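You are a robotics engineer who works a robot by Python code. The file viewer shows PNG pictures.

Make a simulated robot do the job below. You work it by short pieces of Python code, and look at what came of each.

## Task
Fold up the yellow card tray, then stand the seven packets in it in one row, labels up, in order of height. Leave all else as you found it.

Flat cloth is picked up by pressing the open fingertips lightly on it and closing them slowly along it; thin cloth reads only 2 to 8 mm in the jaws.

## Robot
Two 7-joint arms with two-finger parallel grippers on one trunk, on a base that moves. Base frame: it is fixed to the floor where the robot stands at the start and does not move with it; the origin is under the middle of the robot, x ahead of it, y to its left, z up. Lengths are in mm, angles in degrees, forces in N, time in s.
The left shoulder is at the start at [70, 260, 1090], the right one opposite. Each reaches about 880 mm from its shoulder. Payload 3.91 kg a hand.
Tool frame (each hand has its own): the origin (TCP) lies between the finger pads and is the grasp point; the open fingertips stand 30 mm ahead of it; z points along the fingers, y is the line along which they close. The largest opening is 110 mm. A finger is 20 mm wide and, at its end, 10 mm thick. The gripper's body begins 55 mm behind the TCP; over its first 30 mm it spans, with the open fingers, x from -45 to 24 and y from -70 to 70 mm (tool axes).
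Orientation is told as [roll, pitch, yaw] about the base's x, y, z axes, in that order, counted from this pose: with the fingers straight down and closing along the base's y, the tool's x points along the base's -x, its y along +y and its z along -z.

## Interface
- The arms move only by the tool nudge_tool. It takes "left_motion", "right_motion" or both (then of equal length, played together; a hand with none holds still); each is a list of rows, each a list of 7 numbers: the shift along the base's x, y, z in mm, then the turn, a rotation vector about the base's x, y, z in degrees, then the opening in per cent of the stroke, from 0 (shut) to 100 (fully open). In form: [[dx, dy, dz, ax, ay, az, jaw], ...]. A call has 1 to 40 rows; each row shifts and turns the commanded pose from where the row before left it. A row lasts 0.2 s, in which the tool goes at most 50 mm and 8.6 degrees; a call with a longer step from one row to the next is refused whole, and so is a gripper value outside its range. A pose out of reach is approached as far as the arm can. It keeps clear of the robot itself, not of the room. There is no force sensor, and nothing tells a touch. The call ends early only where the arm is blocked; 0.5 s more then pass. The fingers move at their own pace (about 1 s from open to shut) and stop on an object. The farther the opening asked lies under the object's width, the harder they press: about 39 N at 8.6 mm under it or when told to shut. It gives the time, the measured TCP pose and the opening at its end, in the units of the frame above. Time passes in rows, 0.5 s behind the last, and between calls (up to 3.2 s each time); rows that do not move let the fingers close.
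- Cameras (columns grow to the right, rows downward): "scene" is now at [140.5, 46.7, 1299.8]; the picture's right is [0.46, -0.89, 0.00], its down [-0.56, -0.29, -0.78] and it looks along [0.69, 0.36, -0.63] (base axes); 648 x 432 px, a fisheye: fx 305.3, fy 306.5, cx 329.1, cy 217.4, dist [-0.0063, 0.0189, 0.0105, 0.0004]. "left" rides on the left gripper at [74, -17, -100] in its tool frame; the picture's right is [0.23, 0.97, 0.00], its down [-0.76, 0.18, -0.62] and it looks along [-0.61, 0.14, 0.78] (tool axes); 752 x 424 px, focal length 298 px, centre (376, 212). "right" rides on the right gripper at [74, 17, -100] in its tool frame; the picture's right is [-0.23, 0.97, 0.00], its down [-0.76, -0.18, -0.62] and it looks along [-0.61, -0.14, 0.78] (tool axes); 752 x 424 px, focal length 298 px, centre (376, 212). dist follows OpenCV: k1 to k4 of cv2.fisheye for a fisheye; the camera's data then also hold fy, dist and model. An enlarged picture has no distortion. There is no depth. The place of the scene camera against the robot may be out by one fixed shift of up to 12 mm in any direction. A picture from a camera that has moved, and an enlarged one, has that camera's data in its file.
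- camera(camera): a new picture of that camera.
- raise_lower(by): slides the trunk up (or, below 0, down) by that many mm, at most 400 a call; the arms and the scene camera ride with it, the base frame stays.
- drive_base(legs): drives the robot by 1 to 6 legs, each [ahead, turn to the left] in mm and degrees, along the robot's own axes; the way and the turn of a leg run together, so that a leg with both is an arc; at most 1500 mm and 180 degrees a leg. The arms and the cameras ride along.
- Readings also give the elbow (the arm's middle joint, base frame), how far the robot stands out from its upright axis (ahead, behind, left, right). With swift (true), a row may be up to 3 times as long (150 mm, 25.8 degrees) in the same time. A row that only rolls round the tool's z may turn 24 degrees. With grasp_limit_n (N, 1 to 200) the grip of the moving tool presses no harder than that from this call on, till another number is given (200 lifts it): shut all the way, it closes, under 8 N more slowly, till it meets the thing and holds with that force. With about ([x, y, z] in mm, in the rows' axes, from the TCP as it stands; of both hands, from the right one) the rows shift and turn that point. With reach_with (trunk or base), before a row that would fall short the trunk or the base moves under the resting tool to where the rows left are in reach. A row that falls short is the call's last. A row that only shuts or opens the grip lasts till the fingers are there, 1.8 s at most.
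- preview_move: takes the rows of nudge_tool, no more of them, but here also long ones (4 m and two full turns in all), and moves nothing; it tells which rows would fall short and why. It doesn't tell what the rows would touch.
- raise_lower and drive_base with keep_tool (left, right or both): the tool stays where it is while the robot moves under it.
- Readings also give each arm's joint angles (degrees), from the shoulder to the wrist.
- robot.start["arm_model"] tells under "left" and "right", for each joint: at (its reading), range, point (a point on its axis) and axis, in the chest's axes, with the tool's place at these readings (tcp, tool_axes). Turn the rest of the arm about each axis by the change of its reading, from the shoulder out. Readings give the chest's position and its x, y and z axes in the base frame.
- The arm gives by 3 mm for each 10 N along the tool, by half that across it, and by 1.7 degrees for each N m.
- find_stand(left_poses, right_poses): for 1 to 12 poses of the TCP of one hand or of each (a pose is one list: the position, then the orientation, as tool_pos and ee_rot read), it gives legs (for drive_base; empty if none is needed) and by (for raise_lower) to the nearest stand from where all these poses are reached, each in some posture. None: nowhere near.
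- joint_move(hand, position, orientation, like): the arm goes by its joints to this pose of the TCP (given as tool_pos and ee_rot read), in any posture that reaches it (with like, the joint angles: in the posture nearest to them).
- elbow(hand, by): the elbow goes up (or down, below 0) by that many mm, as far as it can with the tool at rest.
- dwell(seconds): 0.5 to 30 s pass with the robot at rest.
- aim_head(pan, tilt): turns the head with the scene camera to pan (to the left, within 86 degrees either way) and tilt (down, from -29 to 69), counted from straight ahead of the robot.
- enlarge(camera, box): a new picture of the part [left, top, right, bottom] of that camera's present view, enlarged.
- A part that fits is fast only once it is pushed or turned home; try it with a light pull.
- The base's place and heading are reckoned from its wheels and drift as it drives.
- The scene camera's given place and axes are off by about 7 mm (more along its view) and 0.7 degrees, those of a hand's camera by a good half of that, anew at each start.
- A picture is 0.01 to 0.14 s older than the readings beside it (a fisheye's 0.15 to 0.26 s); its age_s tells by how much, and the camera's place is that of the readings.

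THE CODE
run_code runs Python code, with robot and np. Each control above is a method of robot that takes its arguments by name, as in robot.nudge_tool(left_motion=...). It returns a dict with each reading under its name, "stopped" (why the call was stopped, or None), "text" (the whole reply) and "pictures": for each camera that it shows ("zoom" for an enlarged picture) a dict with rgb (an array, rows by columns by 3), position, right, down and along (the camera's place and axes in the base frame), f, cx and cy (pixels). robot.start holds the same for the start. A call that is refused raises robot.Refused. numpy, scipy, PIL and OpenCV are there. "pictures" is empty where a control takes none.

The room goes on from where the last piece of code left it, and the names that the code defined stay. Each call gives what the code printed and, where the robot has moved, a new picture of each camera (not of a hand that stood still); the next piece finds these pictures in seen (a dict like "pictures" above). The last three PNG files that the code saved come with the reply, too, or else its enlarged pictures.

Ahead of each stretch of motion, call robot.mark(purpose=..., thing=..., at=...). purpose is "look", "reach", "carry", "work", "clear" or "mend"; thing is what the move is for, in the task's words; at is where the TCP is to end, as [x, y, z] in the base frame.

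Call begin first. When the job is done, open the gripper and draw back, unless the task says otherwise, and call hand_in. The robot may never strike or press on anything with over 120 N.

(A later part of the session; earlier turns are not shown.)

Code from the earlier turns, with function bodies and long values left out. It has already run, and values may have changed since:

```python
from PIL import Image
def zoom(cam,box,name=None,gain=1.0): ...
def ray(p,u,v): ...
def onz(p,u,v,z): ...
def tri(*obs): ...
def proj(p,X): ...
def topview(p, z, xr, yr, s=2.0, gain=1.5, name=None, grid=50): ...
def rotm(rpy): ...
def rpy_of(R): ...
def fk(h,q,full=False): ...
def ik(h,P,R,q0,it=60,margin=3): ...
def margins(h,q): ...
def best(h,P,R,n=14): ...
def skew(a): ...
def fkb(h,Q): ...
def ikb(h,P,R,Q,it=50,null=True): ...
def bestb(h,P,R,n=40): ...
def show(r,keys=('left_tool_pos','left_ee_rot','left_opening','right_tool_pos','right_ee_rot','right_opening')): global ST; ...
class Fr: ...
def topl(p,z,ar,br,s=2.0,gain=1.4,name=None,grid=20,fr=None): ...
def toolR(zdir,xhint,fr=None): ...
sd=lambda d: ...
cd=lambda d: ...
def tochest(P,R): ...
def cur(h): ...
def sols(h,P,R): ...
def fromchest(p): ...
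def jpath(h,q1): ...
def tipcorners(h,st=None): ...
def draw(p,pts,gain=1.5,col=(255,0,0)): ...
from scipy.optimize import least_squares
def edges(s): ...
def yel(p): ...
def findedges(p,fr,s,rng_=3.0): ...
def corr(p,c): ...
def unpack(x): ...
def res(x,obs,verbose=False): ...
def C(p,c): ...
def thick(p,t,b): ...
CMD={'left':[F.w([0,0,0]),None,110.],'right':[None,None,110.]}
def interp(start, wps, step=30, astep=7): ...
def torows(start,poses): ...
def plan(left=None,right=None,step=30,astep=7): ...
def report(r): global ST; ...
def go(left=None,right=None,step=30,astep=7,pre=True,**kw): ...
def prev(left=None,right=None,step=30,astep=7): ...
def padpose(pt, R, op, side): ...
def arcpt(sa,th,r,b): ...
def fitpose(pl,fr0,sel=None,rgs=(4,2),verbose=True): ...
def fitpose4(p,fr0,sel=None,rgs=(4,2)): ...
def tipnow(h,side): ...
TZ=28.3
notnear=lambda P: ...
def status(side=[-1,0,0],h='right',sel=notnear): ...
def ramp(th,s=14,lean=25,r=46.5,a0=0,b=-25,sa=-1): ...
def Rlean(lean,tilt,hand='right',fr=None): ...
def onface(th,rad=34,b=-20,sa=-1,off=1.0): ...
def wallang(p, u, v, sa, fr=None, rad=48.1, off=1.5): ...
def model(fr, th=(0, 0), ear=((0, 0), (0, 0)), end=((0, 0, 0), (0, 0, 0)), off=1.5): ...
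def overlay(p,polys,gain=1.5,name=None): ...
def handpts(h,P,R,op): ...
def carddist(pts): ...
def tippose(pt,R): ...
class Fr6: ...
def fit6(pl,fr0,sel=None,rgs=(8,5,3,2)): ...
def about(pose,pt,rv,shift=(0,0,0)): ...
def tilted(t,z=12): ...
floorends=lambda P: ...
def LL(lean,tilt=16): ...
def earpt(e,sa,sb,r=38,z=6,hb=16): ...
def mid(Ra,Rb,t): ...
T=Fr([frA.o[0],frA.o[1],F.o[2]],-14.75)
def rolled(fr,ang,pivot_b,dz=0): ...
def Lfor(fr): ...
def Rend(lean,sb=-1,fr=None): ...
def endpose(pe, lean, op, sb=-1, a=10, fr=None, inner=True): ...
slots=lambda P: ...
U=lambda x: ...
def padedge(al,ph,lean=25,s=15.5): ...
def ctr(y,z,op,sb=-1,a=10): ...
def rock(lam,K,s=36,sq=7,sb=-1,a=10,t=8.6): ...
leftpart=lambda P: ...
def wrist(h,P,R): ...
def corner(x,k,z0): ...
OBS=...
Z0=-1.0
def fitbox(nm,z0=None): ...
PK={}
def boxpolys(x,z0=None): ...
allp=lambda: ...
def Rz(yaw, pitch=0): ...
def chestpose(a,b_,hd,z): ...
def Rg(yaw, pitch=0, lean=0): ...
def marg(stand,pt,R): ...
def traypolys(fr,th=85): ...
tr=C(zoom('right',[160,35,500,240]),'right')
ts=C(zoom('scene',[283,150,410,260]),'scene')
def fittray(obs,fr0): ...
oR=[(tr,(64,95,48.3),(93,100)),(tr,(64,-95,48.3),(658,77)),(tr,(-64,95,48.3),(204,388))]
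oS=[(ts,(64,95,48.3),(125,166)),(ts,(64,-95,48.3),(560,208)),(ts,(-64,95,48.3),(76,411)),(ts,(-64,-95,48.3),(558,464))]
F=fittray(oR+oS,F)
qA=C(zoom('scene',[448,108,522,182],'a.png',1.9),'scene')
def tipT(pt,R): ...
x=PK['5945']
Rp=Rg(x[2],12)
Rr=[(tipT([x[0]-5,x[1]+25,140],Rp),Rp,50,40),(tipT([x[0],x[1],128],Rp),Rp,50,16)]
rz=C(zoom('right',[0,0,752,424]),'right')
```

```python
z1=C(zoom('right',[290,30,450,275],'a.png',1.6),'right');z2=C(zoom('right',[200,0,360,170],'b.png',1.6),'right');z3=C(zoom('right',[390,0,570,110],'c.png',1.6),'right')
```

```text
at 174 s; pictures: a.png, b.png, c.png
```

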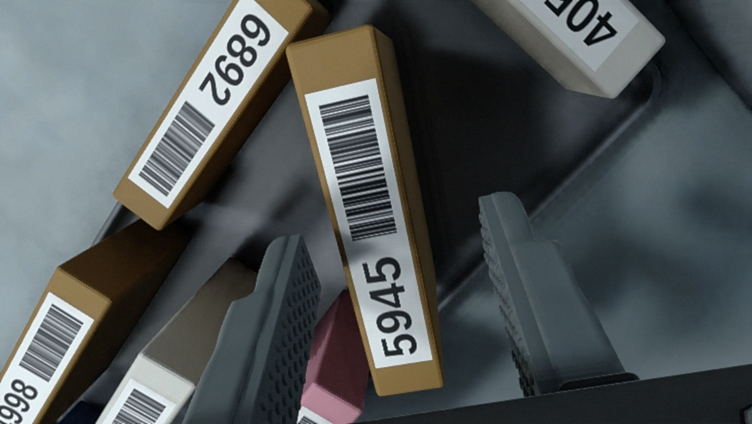

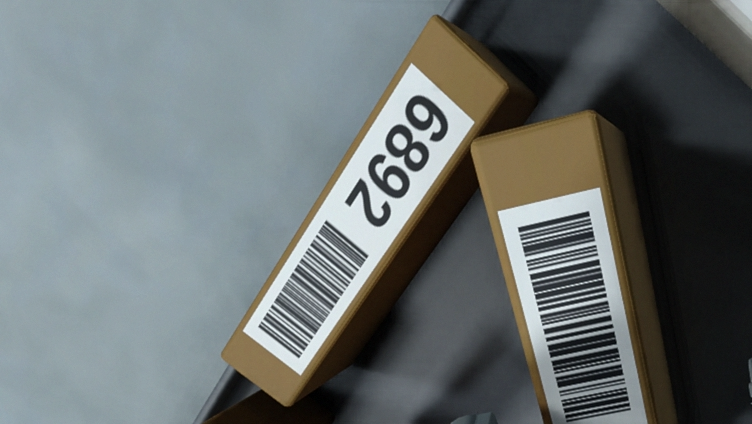

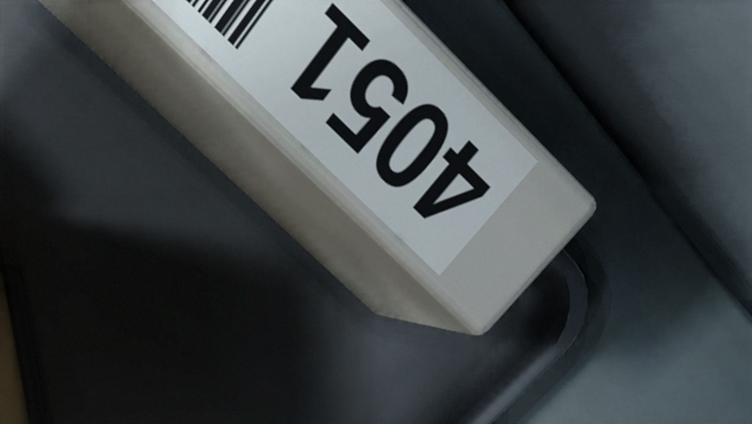

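```python
for nm,pr in (('5945',[((z1,305,95),(qA,287,165)),((z1,376,78),(qA,313,139)),((z1,376,367),(qA,525,280)),((z1,432,360),(qA,549,253))]),
              ('6892',[((z2,412,63),(qA,92,291)),((z2,475,122),(qA,143,294)),((z2,243,330),(qA,120,455)),((z2,301,375),(qA,173,460))]),
              ('white',[((z3,597,203),(qA,381,154))])):
    for a,b_ in pr:
        X,e=tri(a,b_);print(nm,T.l(X),e)
def fitR(nm,ob,fix={}):
    x0=np.r_[PK[nm],Z0];free=[i for i in range(7) if i not in fix]
    for i,v in fix.items(): x0[i]=v
    def f(y):
        x=x0.copy();x[free]=y;return np.concatenate([proj(p,corner(x[:6],k,x[6]))[0]-uv for p,k,uv in ob])
    so=least_squares(f,x0[free]);x=x0.copy();x[free]=so.x;print(nm,np.round(x,1),'top',round(x[5]+x[6],1),'res',np.round(np.abs(so.fun).max(),1));return x
o5=[(z1,(1,1,1),(286,44)),(z1,(1,-1,1),(373,23)),(z1,(-1,1,1),(378,397)),(z1,(-1,-1,1),(443,388))]
o6=[(z2,(1,1,1),(436,14)),(z2,(1,-1,1),(509,86)),(z2,(-1,1,1),(220,356)),(z2,(-1,-1,1),(289,409))]
fitR('5945',o5,{3:116,6:-1});fitR('6892',o6,{3:116,6:-1});
fitR('5945',o5+OBS['5945'][1]);fitR('6892',o6+OBS['6892'][1]);
```

```text
5945 [ 232.83 -314.98  121.87] [0.5, 0.5]
5945 [ 249.08 -326.91  122.09] [0.5, 0.5]
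5945 [ 179.84 -387.23  122.1 ] [0.5, 0.5]
5945 [ 195.39 -399.16  122.19] [0.7, 0.7]
6892 [ 234.24 -270.03   55.73] [0.7, 0.7]
6892 [ 234.47 -290.03   56.2 ] [0.9, 0.9]
6892 [ 144.24 -270.4    55.81] [0.8, 0.8]
6892 [ 144.29 -290.25   55.63] [1.1, 1.1]
white [ 321.46 -392.99   66.67] [0.1, 0.1]
5945 [ 214.  -357.6   53.4  116.    23.8  122.1   -1. ] top 121.1 res 0.2
6892 [ 188.2 -280.6    0.4  116.    24.    53.8   -1. ] top 52.8 res 1.4
5945 [ 214.2 -357.    53.5  115.2   23.9  117.3    3.1] top 120.4 res 3.5
6892 [ 188.9 -280.8    0.7  114.9   23.9   52.5    2. ] top 54.5 res 4.0
at 174 s; pictures: none, as the robot has not moved
```

```python
Z0=2.5
for nm in ('4998','7839','3104','8786','white'):
    PK[nm],e=fitbox(nm);print(nm,np.round(PK[nm],1),'top',round(PK[nm][5]+Z0,1))
PK['5945']=np.array([214.2,-357.3,53.5,116,24,118.8]);PK['6892']=np.array([188.8,-280.5,0.4,116,24,52.6])
x=PK['5945'];Rp=Rg(x[2],12);zt=97
robot.mark(purpose='reach',thing='packet 5945',at=tipT([x[0],x[1],zt],Rp).tolist())
r=go(right=[(tipT([x[0]-.5,x[1]+.5,118],Rp),Rp,42,14),(tipT([x[0]-.8,x[1]+.6,zt],Rp),Rp,36,11),(None,None,0)],grasp_limit_n=25)
def Rf(pitch=0): return Rg(F.psi-T.psi,pitch)
def tipF(pt,R): return F.w(pt)-TZ*R[:,2]
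hb=zt-Z0
Rm=Rg(25,12)
Rr=[(tipT([x[0],x[1],zt+12],Rp),Rp,0,12),(tipT([x[0],x[1]+4,zt+62],Rp),Rp,0,25),(tipT([x[0]-10,-270,zt+72],Rg(45,12)),Rg(45,12),0,35),(tipT([150,-170,zt+72],Rm),Rm,0,42),(tipF([15,50,hb+66],Rf(12)),Rf(12),0,42),(tipF([0,77,hb+57],Rf(12)),Rf(12),0,18)]
prev(None,Rr)
robot.mark(purpose='carry',thing='packet 5945',at=tipF([0,83,hb],Rf(12)).tolist())
r=go(right=Rr)
def held(nm,hb,fr=None):
    P,R=cur('right');t=P+TZ*R[:,2];y=R[:,1];yaw=np.degrees(np.arctan2(y[1],y[0]))+90-T.psi
    c=T.l(t);return np.array([c[0],c[1],yaw,116,24,PK[nm][5]]),c[2]-hb
xx,z0=held('5945',hb);print(xx,z0)
ts=C(zoom('scene',[265,135,410,260]),'scene');overlay(ts,traypolys(F)+boxpolys(xx,z0),1.6,'b.png')
rz=C(zoom('right',[0,0,752,424]),'right');overlay(rz,traypolys(F)+boxpolys(xx,z0),1.6,'a.png');
```

```text
4998 [  53.1 -290.9    2.   116.5   24.6   83.5] top 86.0
7839 [  58.2 -337.8    3.8  115.6   23.8  107.4] top 109.9
3104 [  86.7 -399.5    4.9  115.    23.7   95.9] top 98.4
8786 [ -50.5 -361.    89.6  115.4   24.4   73.2] top 75.7
white [ 306.4 -336.6   94.5  115.8   23.6   63.4] top 65.9
stopped: None t 176.2
left at [-66.8 283.3 110.4] err [ 1.  -0.2  2.5] rot err [ 0.1  0.  -0. ] open 21.6 q [109, 32, -120, 118, -65, 5, -5]
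right at [ 221.2 -365.3  124.7] err [ 1.3 -1.5  0.1] rot err [-0.2  0.1  0.1] open 24.2 q [105, 44, -124, 66, -60, 23, -106]
20 rows
every row is in reach
stopped: None t 180.7
left at [-67.  283.7 110.2] err [0.8 0.2 2.3] rot err [ 0.1  0.  -0. ] open 21.6 q [108, 32, -120, 118, -65, 4, -5]
right at [ -6.7  74.8 178.5] err [-0.8 -2.2 -0.6] rot err [ 0.2 -0.1  0.5] open 24.2 q [114, -6, -111, 100, -68, 9, 24]
[-13.9   75.72   0.89 116.    24.   118.8 ] 56.364000510432305
at 181 s; pictures: scene, right, b.png, a.png
```

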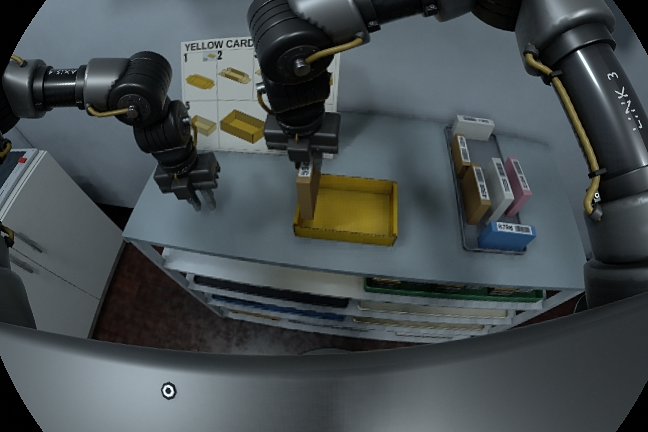

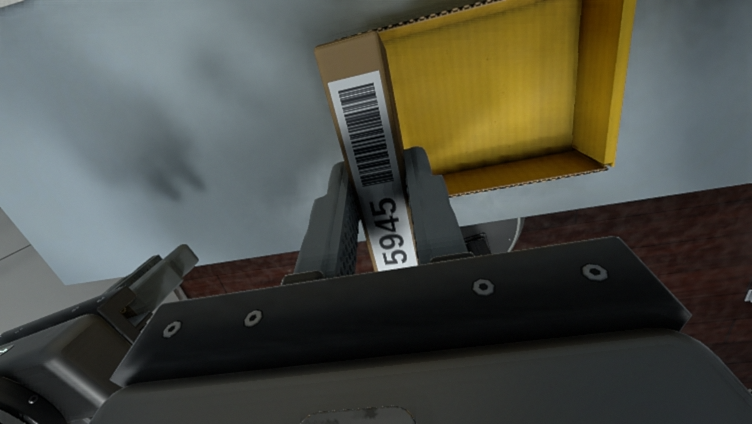

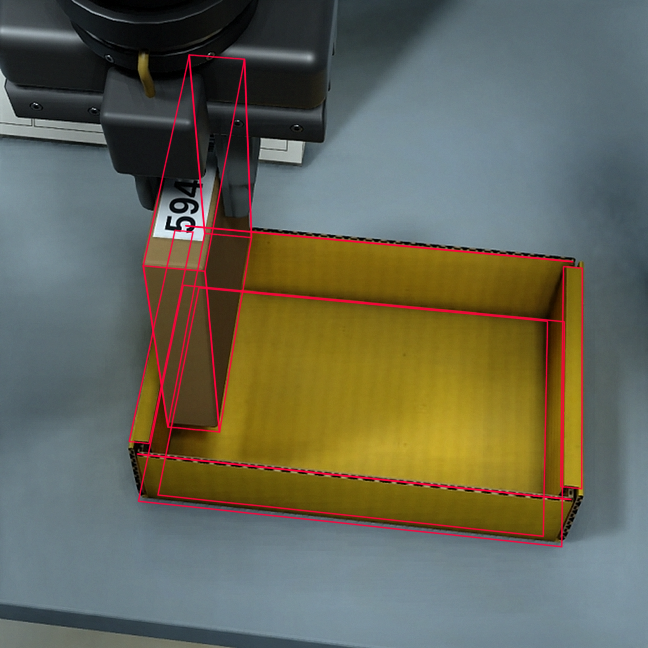

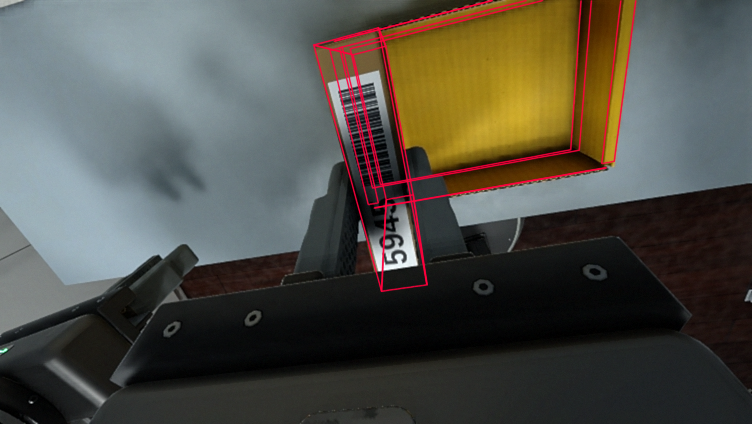

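```python
Rq=Rg(F.psi-T.psi-0.4,12)
Rr=[(tipF([1,78,hb+40],Rq),Rq,0,17),(tipF([1,78.5,hb+4],Rq),Rq,0,13),(tipF([1,84.8,hb+3],Rq),Rq,0,3),(tipF([1,84.6,hb-1.2],Rq),Rq,0,2.2)]
robot.mark(purpose='carry',thing='packet 5945',at=Rr[-1][0].tolist())
r=go(right=Rr)
x=PK['6892'];Rp=Rg(x[2],8)
Rr=[(None,None,40),(tipF([1,83,hb+42],Rq),Rq,40,21),(tipT([120,-200,150],Rp),Rp,44,45),(tipT([x[0]-4,x[1]+6,112],Rp),Rp,44,35),(tipT([x[0],x[1],70],Rp),Rp,44,22)]
robot.mark(purpose='reach',thing='packet 6892',at=tipT([x[0],x[1],40],Rp).tolist())
r=go(right=Rr)
rz=C(zoom('right',[0,0,752,424]),'right');overlay(rz,[P for nm in PK if nm!='5945' for P in boxpolys(PK[nm])],1.6,'a.png')
ts=C(zoom('scene',[275,135,410,260]),'scene');overlay(ts,traypolys(F),1.6,'b.png');
```

```text
stopped: None t 182.9
left at [-67.  283.6 110.4] err [0.8 0.1 2.5] rot err [ 0.1  0.  -0. ] open 21.6 q [108, 32, -120, 118, -65, 4, -5]
right at [ -4.9  84.8 123. ] err [0.  0.1 2.1] rot err [ 0.  -0.   0.3] open 24.2 q [108, -8, -115, 97, -66, 3, 24]
stopped: None t 187.3
left at [-66.9 283.4 110.3] err [ 0.9 -0.1  2.4] rot err [ 0.1  0.  -0. ] open 21.6 q [108, 32, -120, 118, -65, 4, -5]
right at [ 194.1 -282.8   98.6] err [-1.3 -0.1  0.6] rot err [0.1 0.  0.3] open 44.2 q [104, 36, -126, 80, -60, 10, -36]
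at 187 s; pictures: scene, right, a.png, b.png
```

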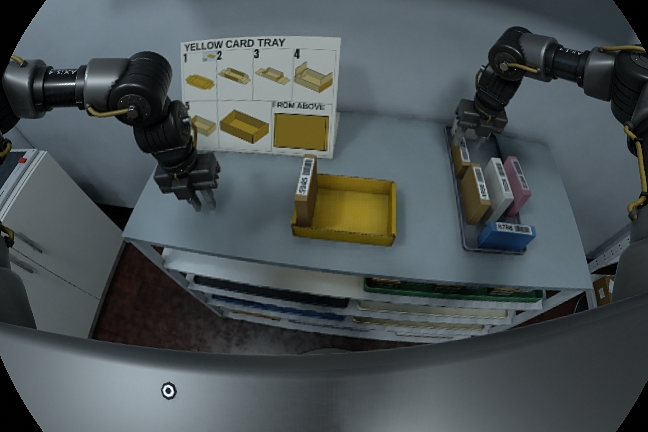

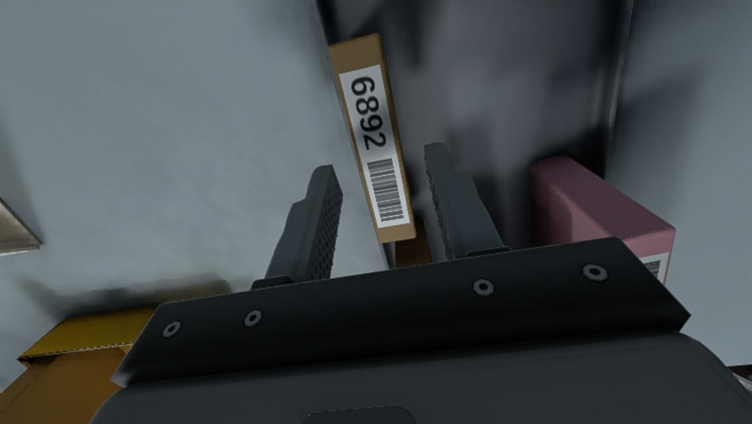

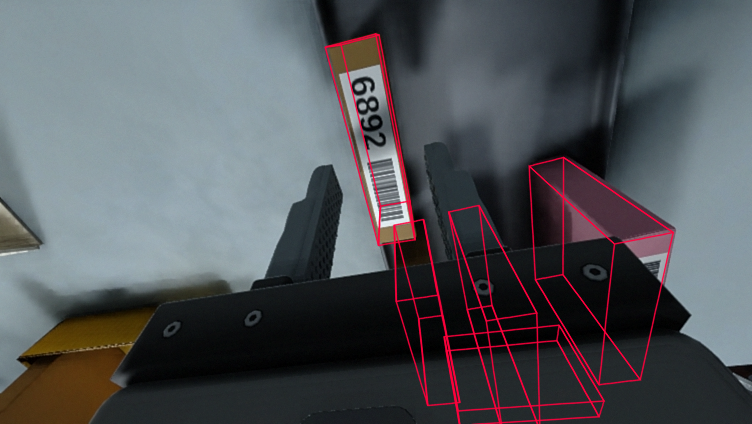

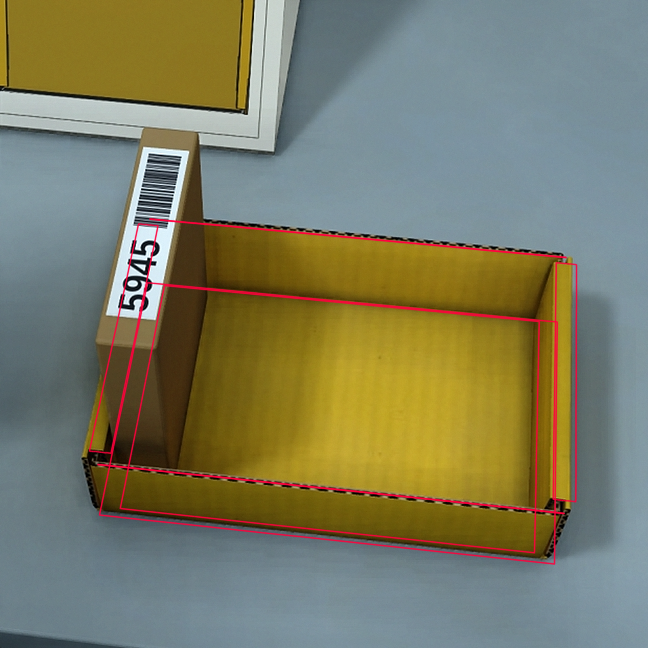

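```python
ts=C(zoom('scene',[275,135,410,260]),'scene')
tR=C(zoom('scene',[365,170,410,252],'c.png',1.7),'scene')
a_=topl(tR,48.3,(-80,80),(-125,-65),5,1.7,grid=5);b_=topl(tR,0,(-80,80),(-125,-65),5,1.7,grid=5)
tL=C(zoom('scene',[283,148,335,245]),'scene')
c_=topl(tL,0,(-80,80),(50,110),5,2.0,grid=5);d_=topl(tL,118.8,(-80,80),(50,110),5,1.7,grid=5)
Image.fromarray(np.hstack([d_,c_,b_,a_])).save('a.png')
```

```text
at 187 s; pictures: c.png, a.png
```

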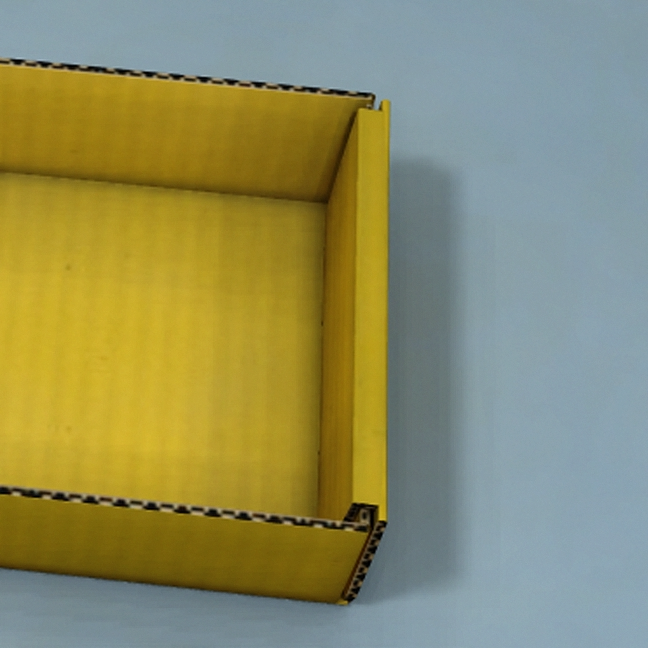

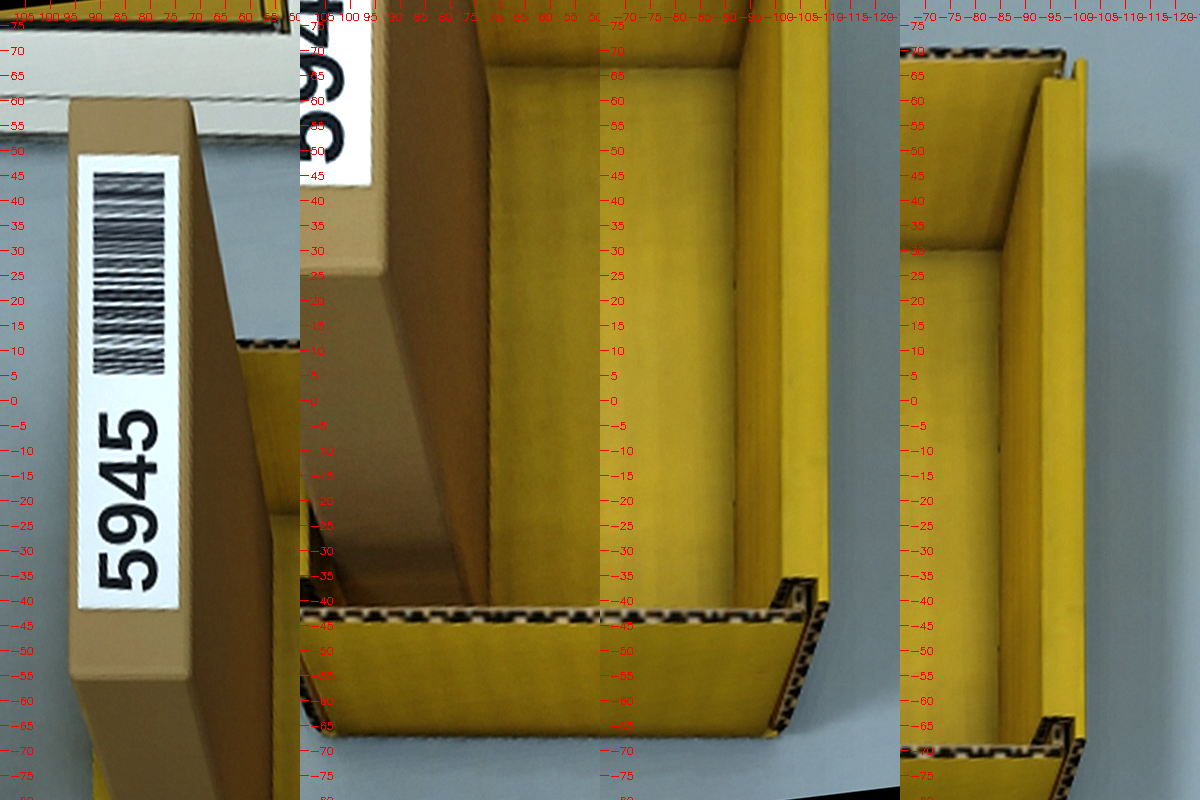

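```python
F=Fr(F.w([0.3,2.1,0]),F.psi)
x=PK['6892'];Rp=Rg(x[2],8);zt=42;hb=zt-Z0
robot.mark(purpose='reach',thing='packet 6892',at=tipT([x[0],x[1],zt],Rp).tolist())
r=go(right=[(tipT([x[0]+1,x[1]-.3,56],Rp),Rp,38,14),(tipT([x[0]+1,x[1]-.3,zt],Rp),Rp,34,8),(None,None,0)],grasp_limit_n=25)
Rq=Rg(F.psi-T.psi-0.3,8)
Rr=[(tipT([x[0]+1,x[1],zt+10],Rp),Rp,0,10),(tipT([x[0]+1,x[1]+8,zt+32],Rp),Rp,0,24),(tipT([x[0]-4,-200,zt+62],Rp),Rp,0,35),(tipF([60,-95,hb+68],Rq),Rq,0,42),(tipF([1,-66,hb+62],Rq),Rq,0,25),(tipF([1,-66.5,hb+48],Rq),Rq,0,14),(tipF([1,-67,hb+6],Rq),Rq,0,14),(tipF([1,-67,hb-1],Rq),Rq,0,3.6)]
prev(None,Rr)
robot.mark(purpose='carry',thing='packet 6892',at=Rr[-1][0].tolist())
r=go(right=Rr)
xx,z0=held('6892',hb);print(xx,z0)
ts=C(zoom('scene',[275,135,410,260]),'scene');overlay(ts,traypolys(F)+boxpolys(xx,z0),1.6,'b.png')
rz=C(zoom('right',[150,0,600,280]),'right');overlay(rz,traypolys(F),1.6,'a.png');
```

```text
stopped: None t 189.4
left at [-67.2 281.4 110.3] err [0.9 0.  2.4] rot err [ 0.1  0.  -0. ] open 21.6 q [108, 32, -120, 118, -65, 4, -5]
right at [ 194.6 -287.1   69.3] err [-1.5 -2.  -0.7] rot err [0.1 0.1 0.3] open 24.0 q [101, 35, -126, 78, -58, 8, -36]
22 rows
every row is in reach
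stopped: None t 194.1
left at [-67.4 281.4 110.5] err [0.7 0.1 2.6] rot err [ 0.1  0.  -0. ] open 21.6 q [108, 32, -120, 118, -65, 4, -5]
right at [ -3.3 -67.8  67.7] err [-0.3 -0.8  1.2] rot err [-0.1  0.  -0.1] open 24.0 q [98, 15, -114, 114, -69, -9, 18]
[-11.18 -64.94   0.04 116.    24.    52.6 ] 0.210553866370212
at 194 s; pictures: scene, right, b.png, a.png
```

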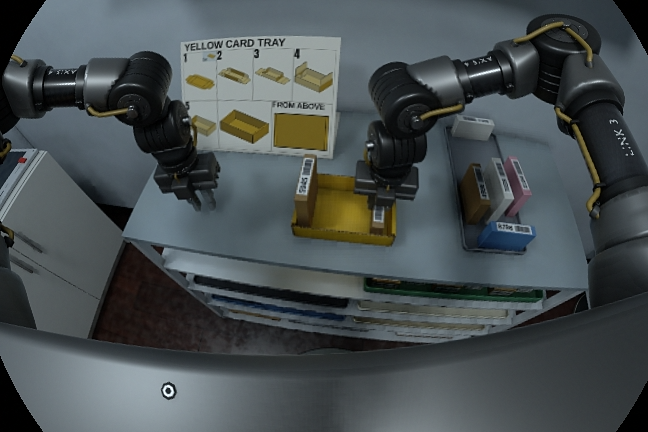

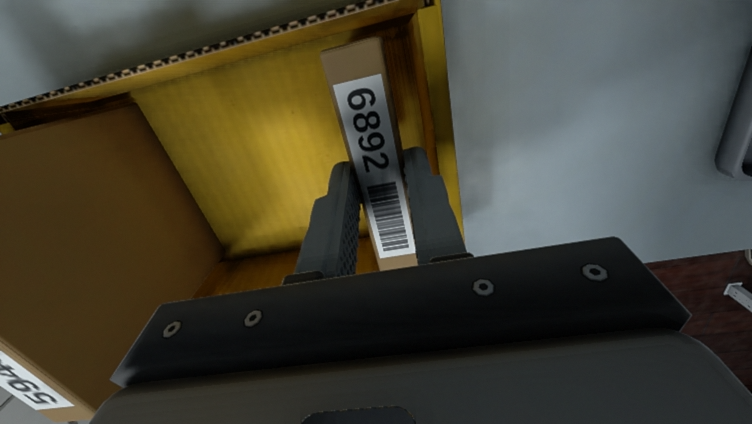

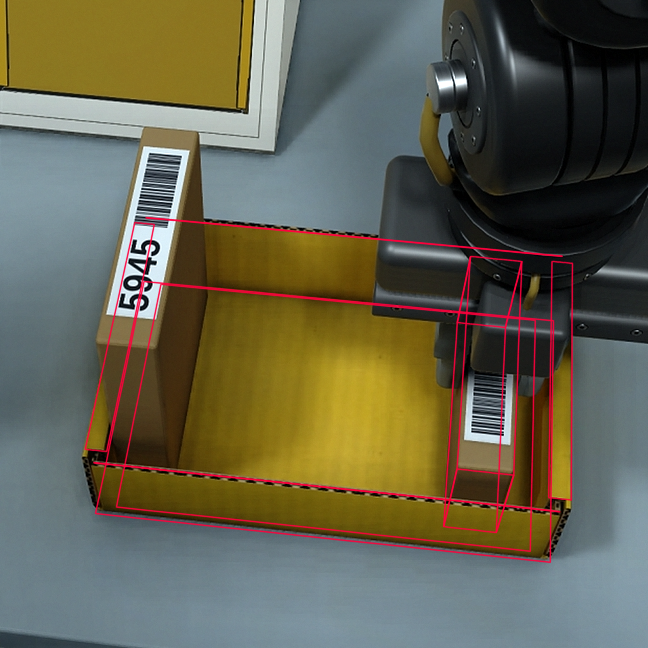

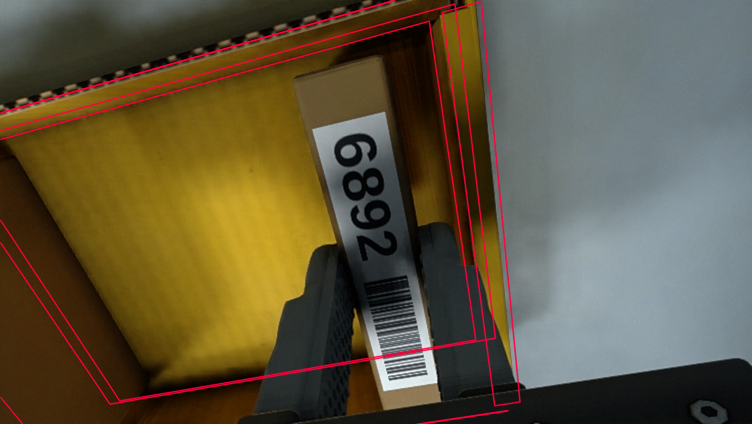

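```python
import inspect
print(PK, Z0)
print('F',F.__dict__)
print('T',T.__dict__)
print(CMD['right'])
print(F.l(CMD['right'][0]))
z=zoom('scene',[275,135,410,260],'a.png')
r=robot.camera(camera='right')
from PIL import Image
Image.fromarray(r['pictures']['right']['rgb']).save('b.png')
r2=robot.camera(camera='scene')
Image.fromarray(r2['pictures']['scene']['rgb']).resize((1296,864)).save('c.png')
print(r['text'])
```

```text
{'4998': array([  53.08, -290.9 ,    2.02,  116.47,   24.63,   83.51]), '7839': array([  58.16, -337.76,    3.81,  115.62,   23.84,  107.39]), '3104': array([  86.71, -399.54,    4.92,  114.98,   23.65,   95.91]), '6892': array([ 188.8, -280.5,    0.4,  116. ,   24. ,   52.6]), '8786': array([ -50.46, -360.99,   89.58,  115.39,   24.37,   73.2 ]), '5945': array([ 214.2, -357.3,   53.5,  116. ,   24. ,  118.8]), 'white': array([ 306.41, -336.64,   94.48,  115.84,   23.57,   63.45])} 2.5
F {'o': array([711.74, 331.04, 845.36]), 'psi': np.float64(-14.332861265937245), 'R': array([[ 0.97,  0.25,  0.  ],
       [-0.25,  0.97, -0.  ],
       [-0.  ,  0.  ,  1.  ]])}
T {'o': array([722.94, 325.11, 845.36]), 'psi': -14.75, 'R': array([[ 0.97,  0.25,  0.  ],
       [-0.25,  0.97, -0.  ],
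       [-0.  ,  0.  ,  1.  ]])}
[array([692.31, 266.88, 911.89]), array([[ 0.96, -0.25,  0.13],
       [-0.25, -0.97, -0.04],
       [ 0.14,  0.  , -0.99]]), 0]
[ -2.94 -66.98  66.52]
taken
at 194 s; pictures: a.png, b.png, c.png
```

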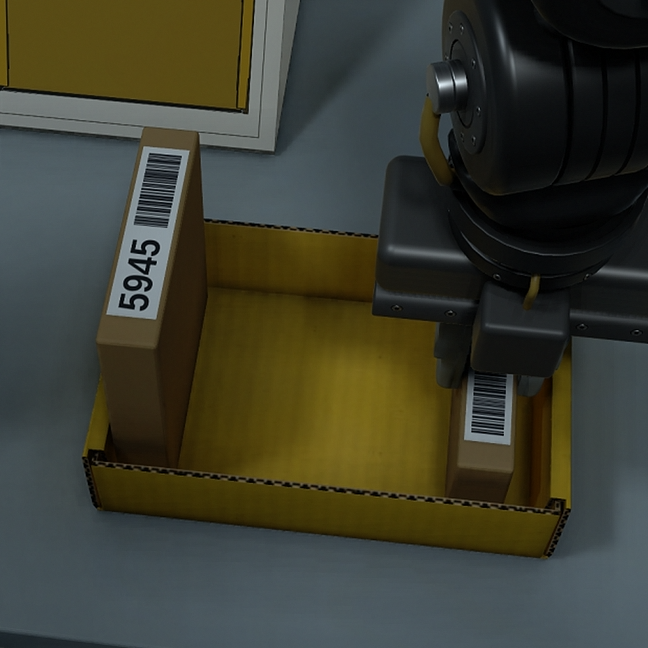

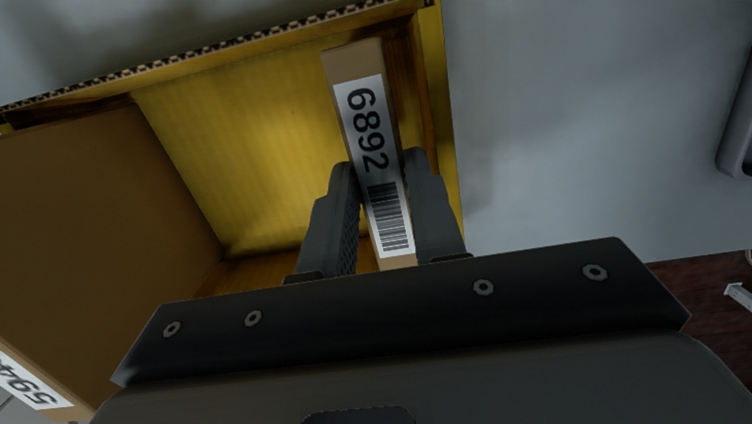

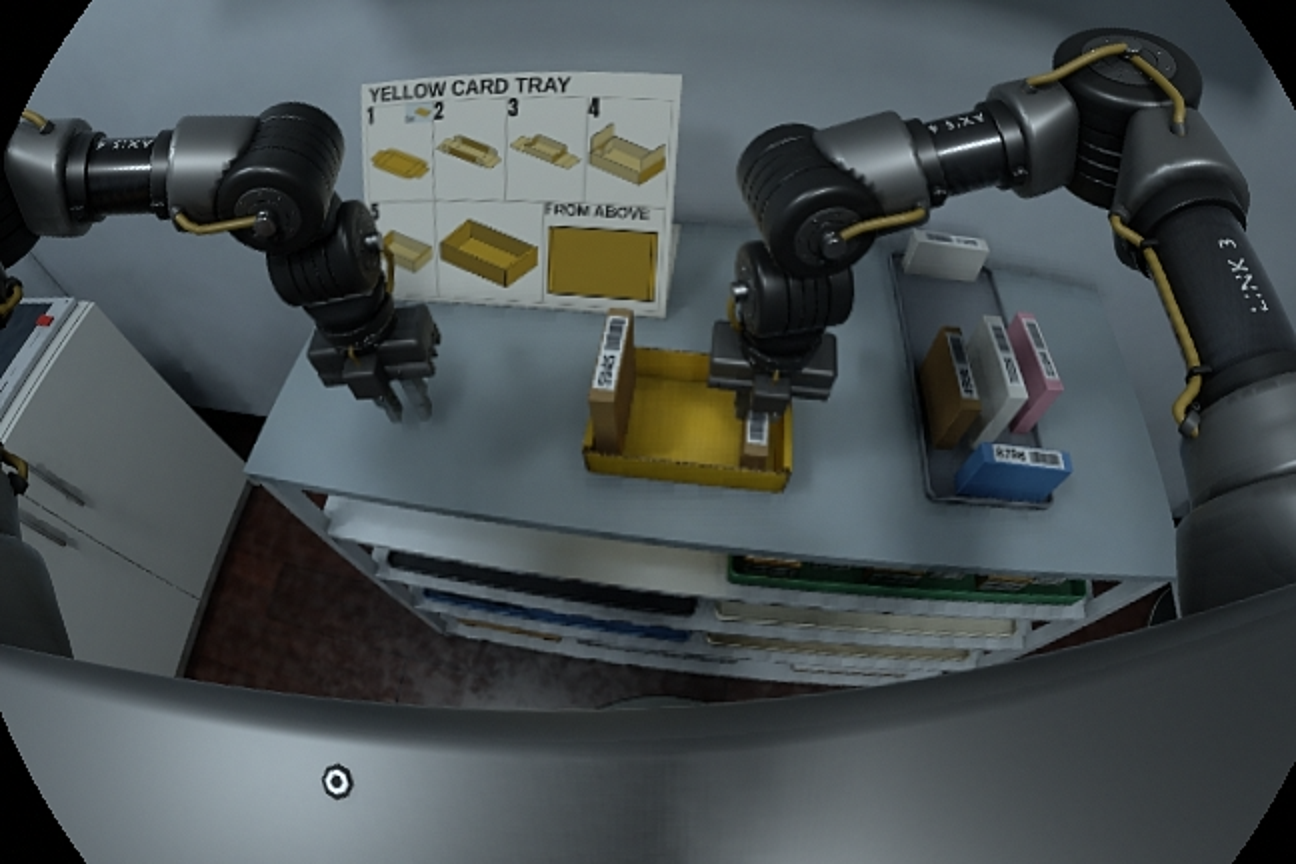

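```python
z=zoom('scene',[430,100,520,160],'a.png',1.6)
bp=boxpolys(PK['white'])
print(type(bp),len(bp), np.array(bp[0]).shape)
overlay(z,bp,1.6,'b.png')
for ln in (15,17,20):
    Rw=Rg(-85.5,0,-ln)
    P=tipT([307,-336.6,58],Rw)
    hp=np.array(handpts('right',P,Rw,40))
    hl=np.array([T.l(p) for p in hp])
    print(ln,'max a',hl[:,0].max(), hl[hl[:,0].argmax()], 'tool z in T', T.R.T@Rw[:,2], sols('right',P,Rw))
print(ST.keys() if hasattr(ST,'keys') else ST)
```

```text
<class 'list'> 6 (4, 3)
15 max a 354.7962269265984 [ 354.8  -356.91  156.58] tool z in T [ 0.26  0.02 -0.97] [(26, [59, 17, 15, 44, -42, -89, -65]), (25, [92, 26, -121, 33, -59, 21, 22]), (24, [59, 11, 8, 47, 34, -91, -131])]
17 max a 351.33850741244777 [ 351.34 -357.18  158.13] tool z in T [ 0.29  0.02 -0.96] [(29, [60, 20, 11, 41, -55, -84, -51]), (25, [93, 29, -122, 41, -54, 18, 27]), (25, [93, 6, 122, 39, 58, 15, 132])]
20 max a 346.0562767201573 [ 346.06 -357.6   160.22] tool z in T [ 0.34  0.03 -0.94] [(28, [94, 33, -119, 48, -53, 11, 29]), (28, [55, 17, 17, 51, -47, -87, -61]), (25, [94, 3, 122, 47, 55, 9, 128])]
dict_keys(['stopped', 'text', 'time_s', 'left_tool_pos', 'left_ee_rot', 'left_opening', 'left_joint angles', 'left_elbow', 'right_tool_pos', 'right_ee_rot', 'right_opening', 'right_joint angles', 'right_elbow', "right joints allow a turn about the tool's z of", 'trunk travel left (down, up)', 'robot x, y, heading', 'stands out', 'chest position', 'chest axes', 'head pan, tilt', 'pictures'])
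at 194 s; pictures: a.png, b.png
```

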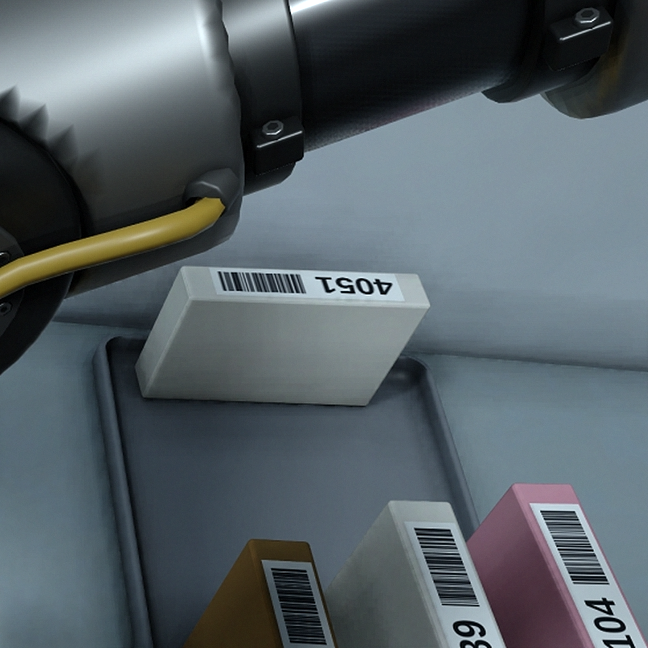

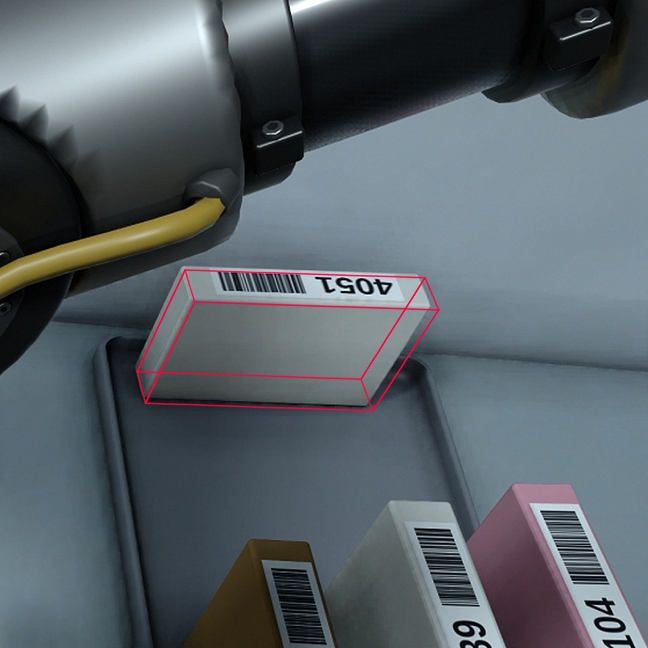

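```python
import types
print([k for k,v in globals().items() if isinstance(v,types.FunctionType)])
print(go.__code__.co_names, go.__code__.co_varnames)
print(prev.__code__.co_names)
print(ST['right_joint angles'], ST['right_opening'], ST['right_tool_pos'])
Rw=Rg(-85.5,0,-20)
a0,b0=308.0,-335.5
zd=T.R.T@Rw[:,2]
cage=np.array([a0+0.7,b0,55.0])
pre=cage-45*zd
Rq=CMD['right'][1]
W=[(None,None,29.5),
   (tipF([1,-67,72],Rq),Rq,29.5,20),
   (tipT([130,-180,115],mid(Rq,Rw,0.5)),mid(Rq,Rw,0.5),42),
   (tipT(pre,Rw),Rw,42)]
print(prev(None,W))
```

```text
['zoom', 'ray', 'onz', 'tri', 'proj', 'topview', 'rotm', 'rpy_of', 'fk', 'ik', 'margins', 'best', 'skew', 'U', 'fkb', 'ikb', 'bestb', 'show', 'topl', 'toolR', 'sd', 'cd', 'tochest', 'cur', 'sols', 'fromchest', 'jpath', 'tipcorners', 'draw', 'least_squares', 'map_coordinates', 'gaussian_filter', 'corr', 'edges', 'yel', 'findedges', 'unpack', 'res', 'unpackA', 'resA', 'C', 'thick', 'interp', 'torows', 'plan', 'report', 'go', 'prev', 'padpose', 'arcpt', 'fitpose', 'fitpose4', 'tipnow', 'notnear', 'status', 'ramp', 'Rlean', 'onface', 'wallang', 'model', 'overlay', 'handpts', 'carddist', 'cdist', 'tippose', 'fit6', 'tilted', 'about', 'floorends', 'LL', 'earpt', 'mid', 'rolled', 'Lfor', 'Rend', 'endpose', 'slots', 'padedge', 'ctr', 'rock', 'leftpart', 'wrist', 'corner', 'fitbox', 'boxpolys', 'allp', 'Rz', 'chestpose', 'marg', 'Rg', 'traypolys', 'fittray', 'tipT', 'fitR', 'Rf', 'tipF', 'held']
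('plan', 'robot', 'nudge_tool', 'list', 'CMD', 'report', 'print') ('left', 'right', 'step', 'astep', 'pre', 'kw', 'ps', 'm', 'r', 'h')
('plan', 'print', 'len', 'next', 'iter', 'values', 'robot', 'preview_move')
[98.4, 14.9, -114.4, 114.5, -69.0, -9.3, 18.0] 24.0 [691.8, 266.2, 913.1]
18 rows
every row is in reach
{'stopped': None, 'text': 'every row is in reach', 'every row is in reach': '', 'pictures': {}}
at 194 s; pictures: scene
```

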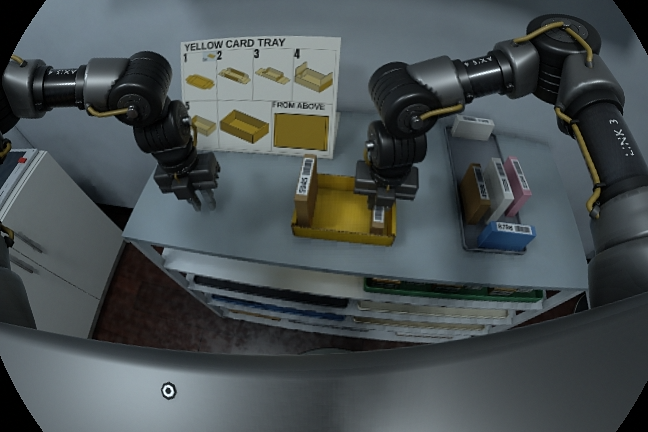

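```python
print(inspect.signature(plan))
np.set_printoptions(precision=2,suppress=True,linewidth=150)
ps,m=plan(None,W,30,7,True) if len(inspect.signature(plan).parameters)==5 else plan(None,W,30,7)
print(type(ps),type(m))
for k,v in m.items(): print(k); print(np.array(v))
for p in ps['right']:
    hl=np.array([T.l(q) for q in handpts('right',p[0],p[1],p[2])])
    print(T.l(p[0]+28.3*p[1][:,2]), round(p[2],1), 'max a',hl[:,0].max().round(), 'max b',hl[:,1].max().round())
```

```text
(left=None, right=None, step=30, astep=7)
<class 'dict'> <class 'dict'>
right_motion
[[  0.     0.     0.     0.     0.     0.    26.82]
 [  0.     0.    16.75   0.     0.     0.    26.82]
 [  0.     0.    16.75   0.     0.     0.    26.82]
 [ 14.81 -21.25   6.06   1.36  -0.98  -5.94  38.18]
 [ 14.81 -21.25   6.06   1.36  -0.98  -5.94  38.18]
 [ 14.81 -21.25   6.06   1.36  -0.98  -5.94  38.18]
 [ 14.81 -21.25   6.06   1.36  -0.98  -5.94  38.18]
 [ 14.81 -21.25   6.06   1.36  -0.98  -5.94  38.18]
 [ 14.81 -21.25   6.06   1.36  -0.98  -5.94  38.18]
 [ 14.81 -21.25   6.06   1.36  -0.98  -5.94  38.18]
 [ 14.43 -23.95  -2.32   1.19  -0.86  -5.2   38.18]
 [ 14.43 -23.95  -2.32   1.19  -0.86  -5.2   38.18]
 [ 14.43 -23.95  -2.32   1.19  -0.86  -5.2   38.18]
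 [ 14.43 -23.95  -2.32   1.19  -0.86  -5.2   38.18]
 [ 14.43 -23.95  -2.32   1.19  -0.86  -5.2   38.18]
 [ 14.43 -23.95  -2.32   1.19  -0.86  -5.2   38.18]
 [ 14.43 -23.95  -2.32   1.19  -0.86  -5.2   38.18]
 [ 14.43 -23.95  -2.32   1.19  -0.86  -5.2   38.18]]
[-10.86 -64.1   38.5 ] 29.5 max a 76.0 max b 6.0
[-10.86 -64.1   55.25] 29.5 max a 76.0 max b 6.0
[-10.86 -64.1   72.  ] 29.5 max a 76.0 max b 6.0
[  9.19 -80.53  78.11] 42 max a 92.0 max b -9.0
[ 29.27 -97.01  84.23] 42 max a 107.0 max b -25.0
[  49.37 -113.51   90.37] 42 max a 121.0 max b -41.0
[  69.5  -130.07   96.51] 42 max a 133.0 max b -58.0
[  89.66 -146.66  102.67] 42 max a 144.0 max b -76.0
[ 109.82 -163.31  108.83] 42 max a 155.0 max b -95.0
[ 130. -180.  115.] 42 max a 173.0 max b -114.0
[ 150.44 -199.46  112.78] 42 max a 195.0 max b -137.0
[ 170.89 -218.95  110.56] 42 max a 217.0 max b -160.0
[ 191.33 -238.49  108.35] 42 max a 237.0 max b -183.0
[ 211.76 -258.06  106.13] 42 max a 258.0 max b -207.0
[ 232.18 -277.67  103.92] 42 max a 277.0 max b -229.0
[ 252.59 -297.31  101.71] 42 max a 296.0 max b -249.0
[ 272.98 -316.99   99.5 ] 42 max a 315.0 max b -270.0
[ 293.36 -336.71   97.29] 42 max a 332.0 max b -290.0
at 194 s; pictures: none, as the robot has not moved
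```

```python
robot.mark(purpose='clear',thing='packet 6892',at=list(map(float,tipF([1,-67,76],Rq))))
r=go(right=[(None,None,29.5),(tipF([1,-67,76],Rq),Rq,29.5,20)])
R1=mid(Rq,Rw,0.15); R2=mid(Rq,Rw,0.55)
robot.mark(purpose='reach',thing='white packet',at=list(map(float,tipT(pre,Rw))))
r=go(right=[(tipT([30,-98,95],R1),R1,29.5),(tipT([150,-200,112],R2),R2,42),(tipT(pre,Rw),Rw,42)],step=36,astep=8)
print(ST['right_joint angles'])
```

```text
stopped: None t 195.3
left at [-67.5 281.5 110.4] err [0.6 0.1 2.5] rot err [ 0.1  0.  -0. ] open 21.6 q [108, 32, -120, 118, -65, 4, -5]
right at [ -3.5 -67.1 105.1] err [-0.6 -0.1  1.1] rot err [-0.1 -0.1 -0.1] open 30.0 q [102, 16, -112, 117, -71, -5, 20]
stopped: None t 198.5
left at [-67.5 281.2 110.5] err [ 0.7 -0.1  2.6] rot err [ 0.1  0.  -0. ] open 21.6 q [108, 32, -120, 118, -64, 4, -5]
right at [ 292.5 -342.6  123.3] err [-1.1 -0.1 -0.5] rot err [ 0.  -0.  -0.2] open 41.8 q [96, 37, -111, 56, -60, 5, 28]
[96.3, 37.2, -110.9, 55.7, -60.5, 4.8, 27.9]
at 198 s; pictures: scene, right
```

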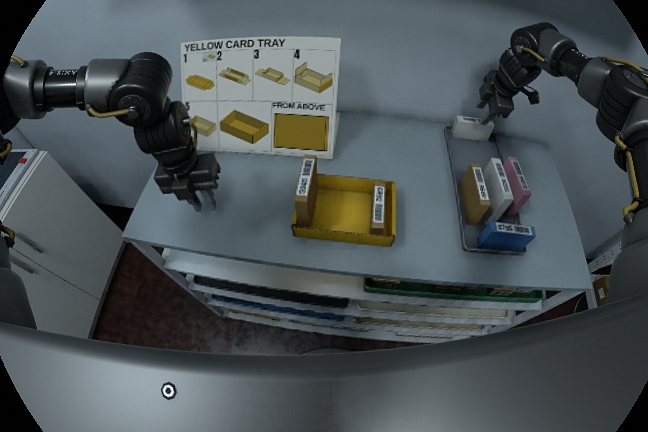

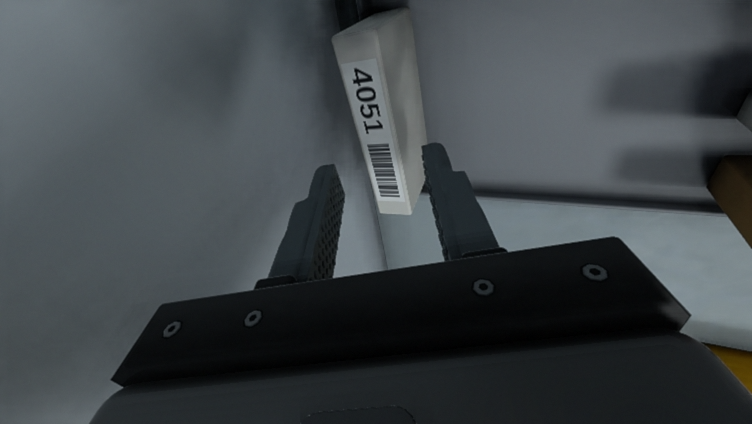

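```python
zr=zoom('right',[290,0,480,230],'a.png',1.8)
overlay(zr,boxpolys(PK['white']),1.8,'a.png')
zs=zoom('scene',[440,70,530,160],'b.png',1.6)
def fingerpolys(P,R,op):
    out=[]
    for s in (-1,1):
        out.append(np.array([P+R@np.array([x,s*y,TZ]) for x,y in ((-10,op/2),(10,op/2),(10,op/2+10),(-10,op/2+10))]))
    return out
Pc,Rc=cur('right')[:2]
overlay(zs,boxpolys(PK['white'])+fingerpolys(Pc,Rc,41.8),1.6,'b.png')
zt=zoom('scene',[275,135,410,260],'c.png',1.5)
overlay(zt,traypolys(F),1.5,'c.png')
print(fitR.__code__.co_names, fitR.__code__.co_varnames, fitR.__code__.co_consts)
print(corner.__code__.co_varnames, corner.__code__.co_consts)
```

```text
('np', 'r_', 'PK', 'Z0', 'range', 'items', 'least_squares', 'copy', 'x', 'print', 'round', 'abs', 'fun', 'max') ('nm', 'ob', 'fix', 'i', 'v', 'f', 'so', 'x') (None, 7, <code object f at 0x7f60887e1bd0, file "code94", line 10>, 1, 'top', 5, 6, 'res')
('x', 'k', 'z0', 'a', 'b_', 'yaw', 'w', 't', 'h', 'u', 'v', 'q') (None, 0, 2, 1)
at 198 s; pictures: a.png, b.png, c.png
```

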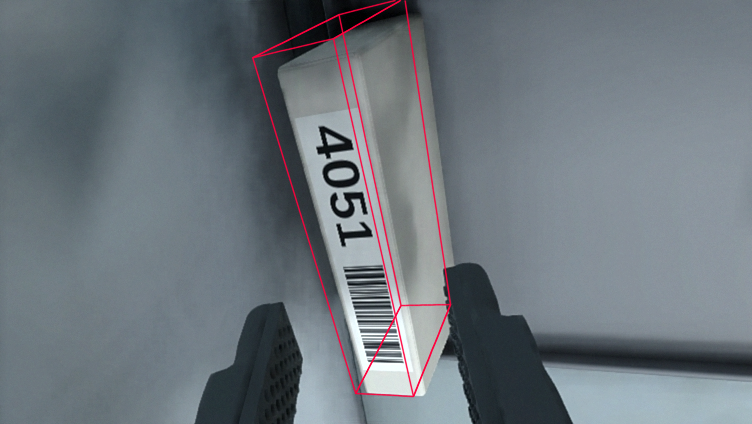

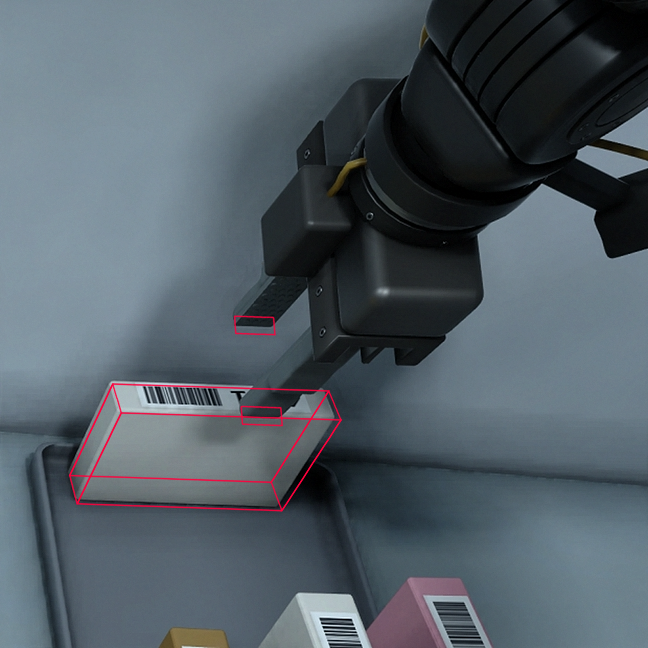

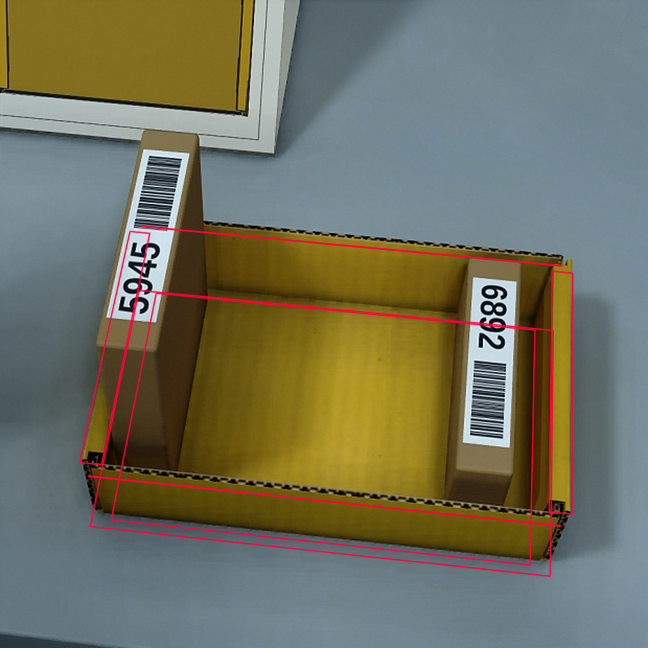

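```python
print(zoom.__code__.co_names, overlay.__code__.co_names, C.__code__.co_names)
print(zr.keys())
overlay(C(zr,'right'),boxpolys(PK['white'])+fingerpolys(Pc,Rc,41.8),1.8,'a.png')
overlay(C(zs,'scene'),boxpolys(PK['white'])+fingerpolys(Pc,Rc,41.8),1.6,'b.png')
overlay(C(zt,'scene'),traypolys(F),1.5,'c.png')
```

```text
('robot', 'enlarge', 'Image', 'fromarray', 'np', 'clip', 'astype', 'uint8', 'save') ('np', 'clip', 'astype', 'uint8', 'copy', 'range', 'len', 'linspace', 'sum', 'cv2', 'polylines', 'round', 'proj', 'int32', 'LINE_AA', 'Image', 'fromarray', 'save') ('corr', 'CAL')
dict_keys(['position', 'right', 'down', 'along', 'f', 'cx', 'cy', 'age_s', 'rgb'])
at 198 s; pictures: a.png, b.png, c.png
```

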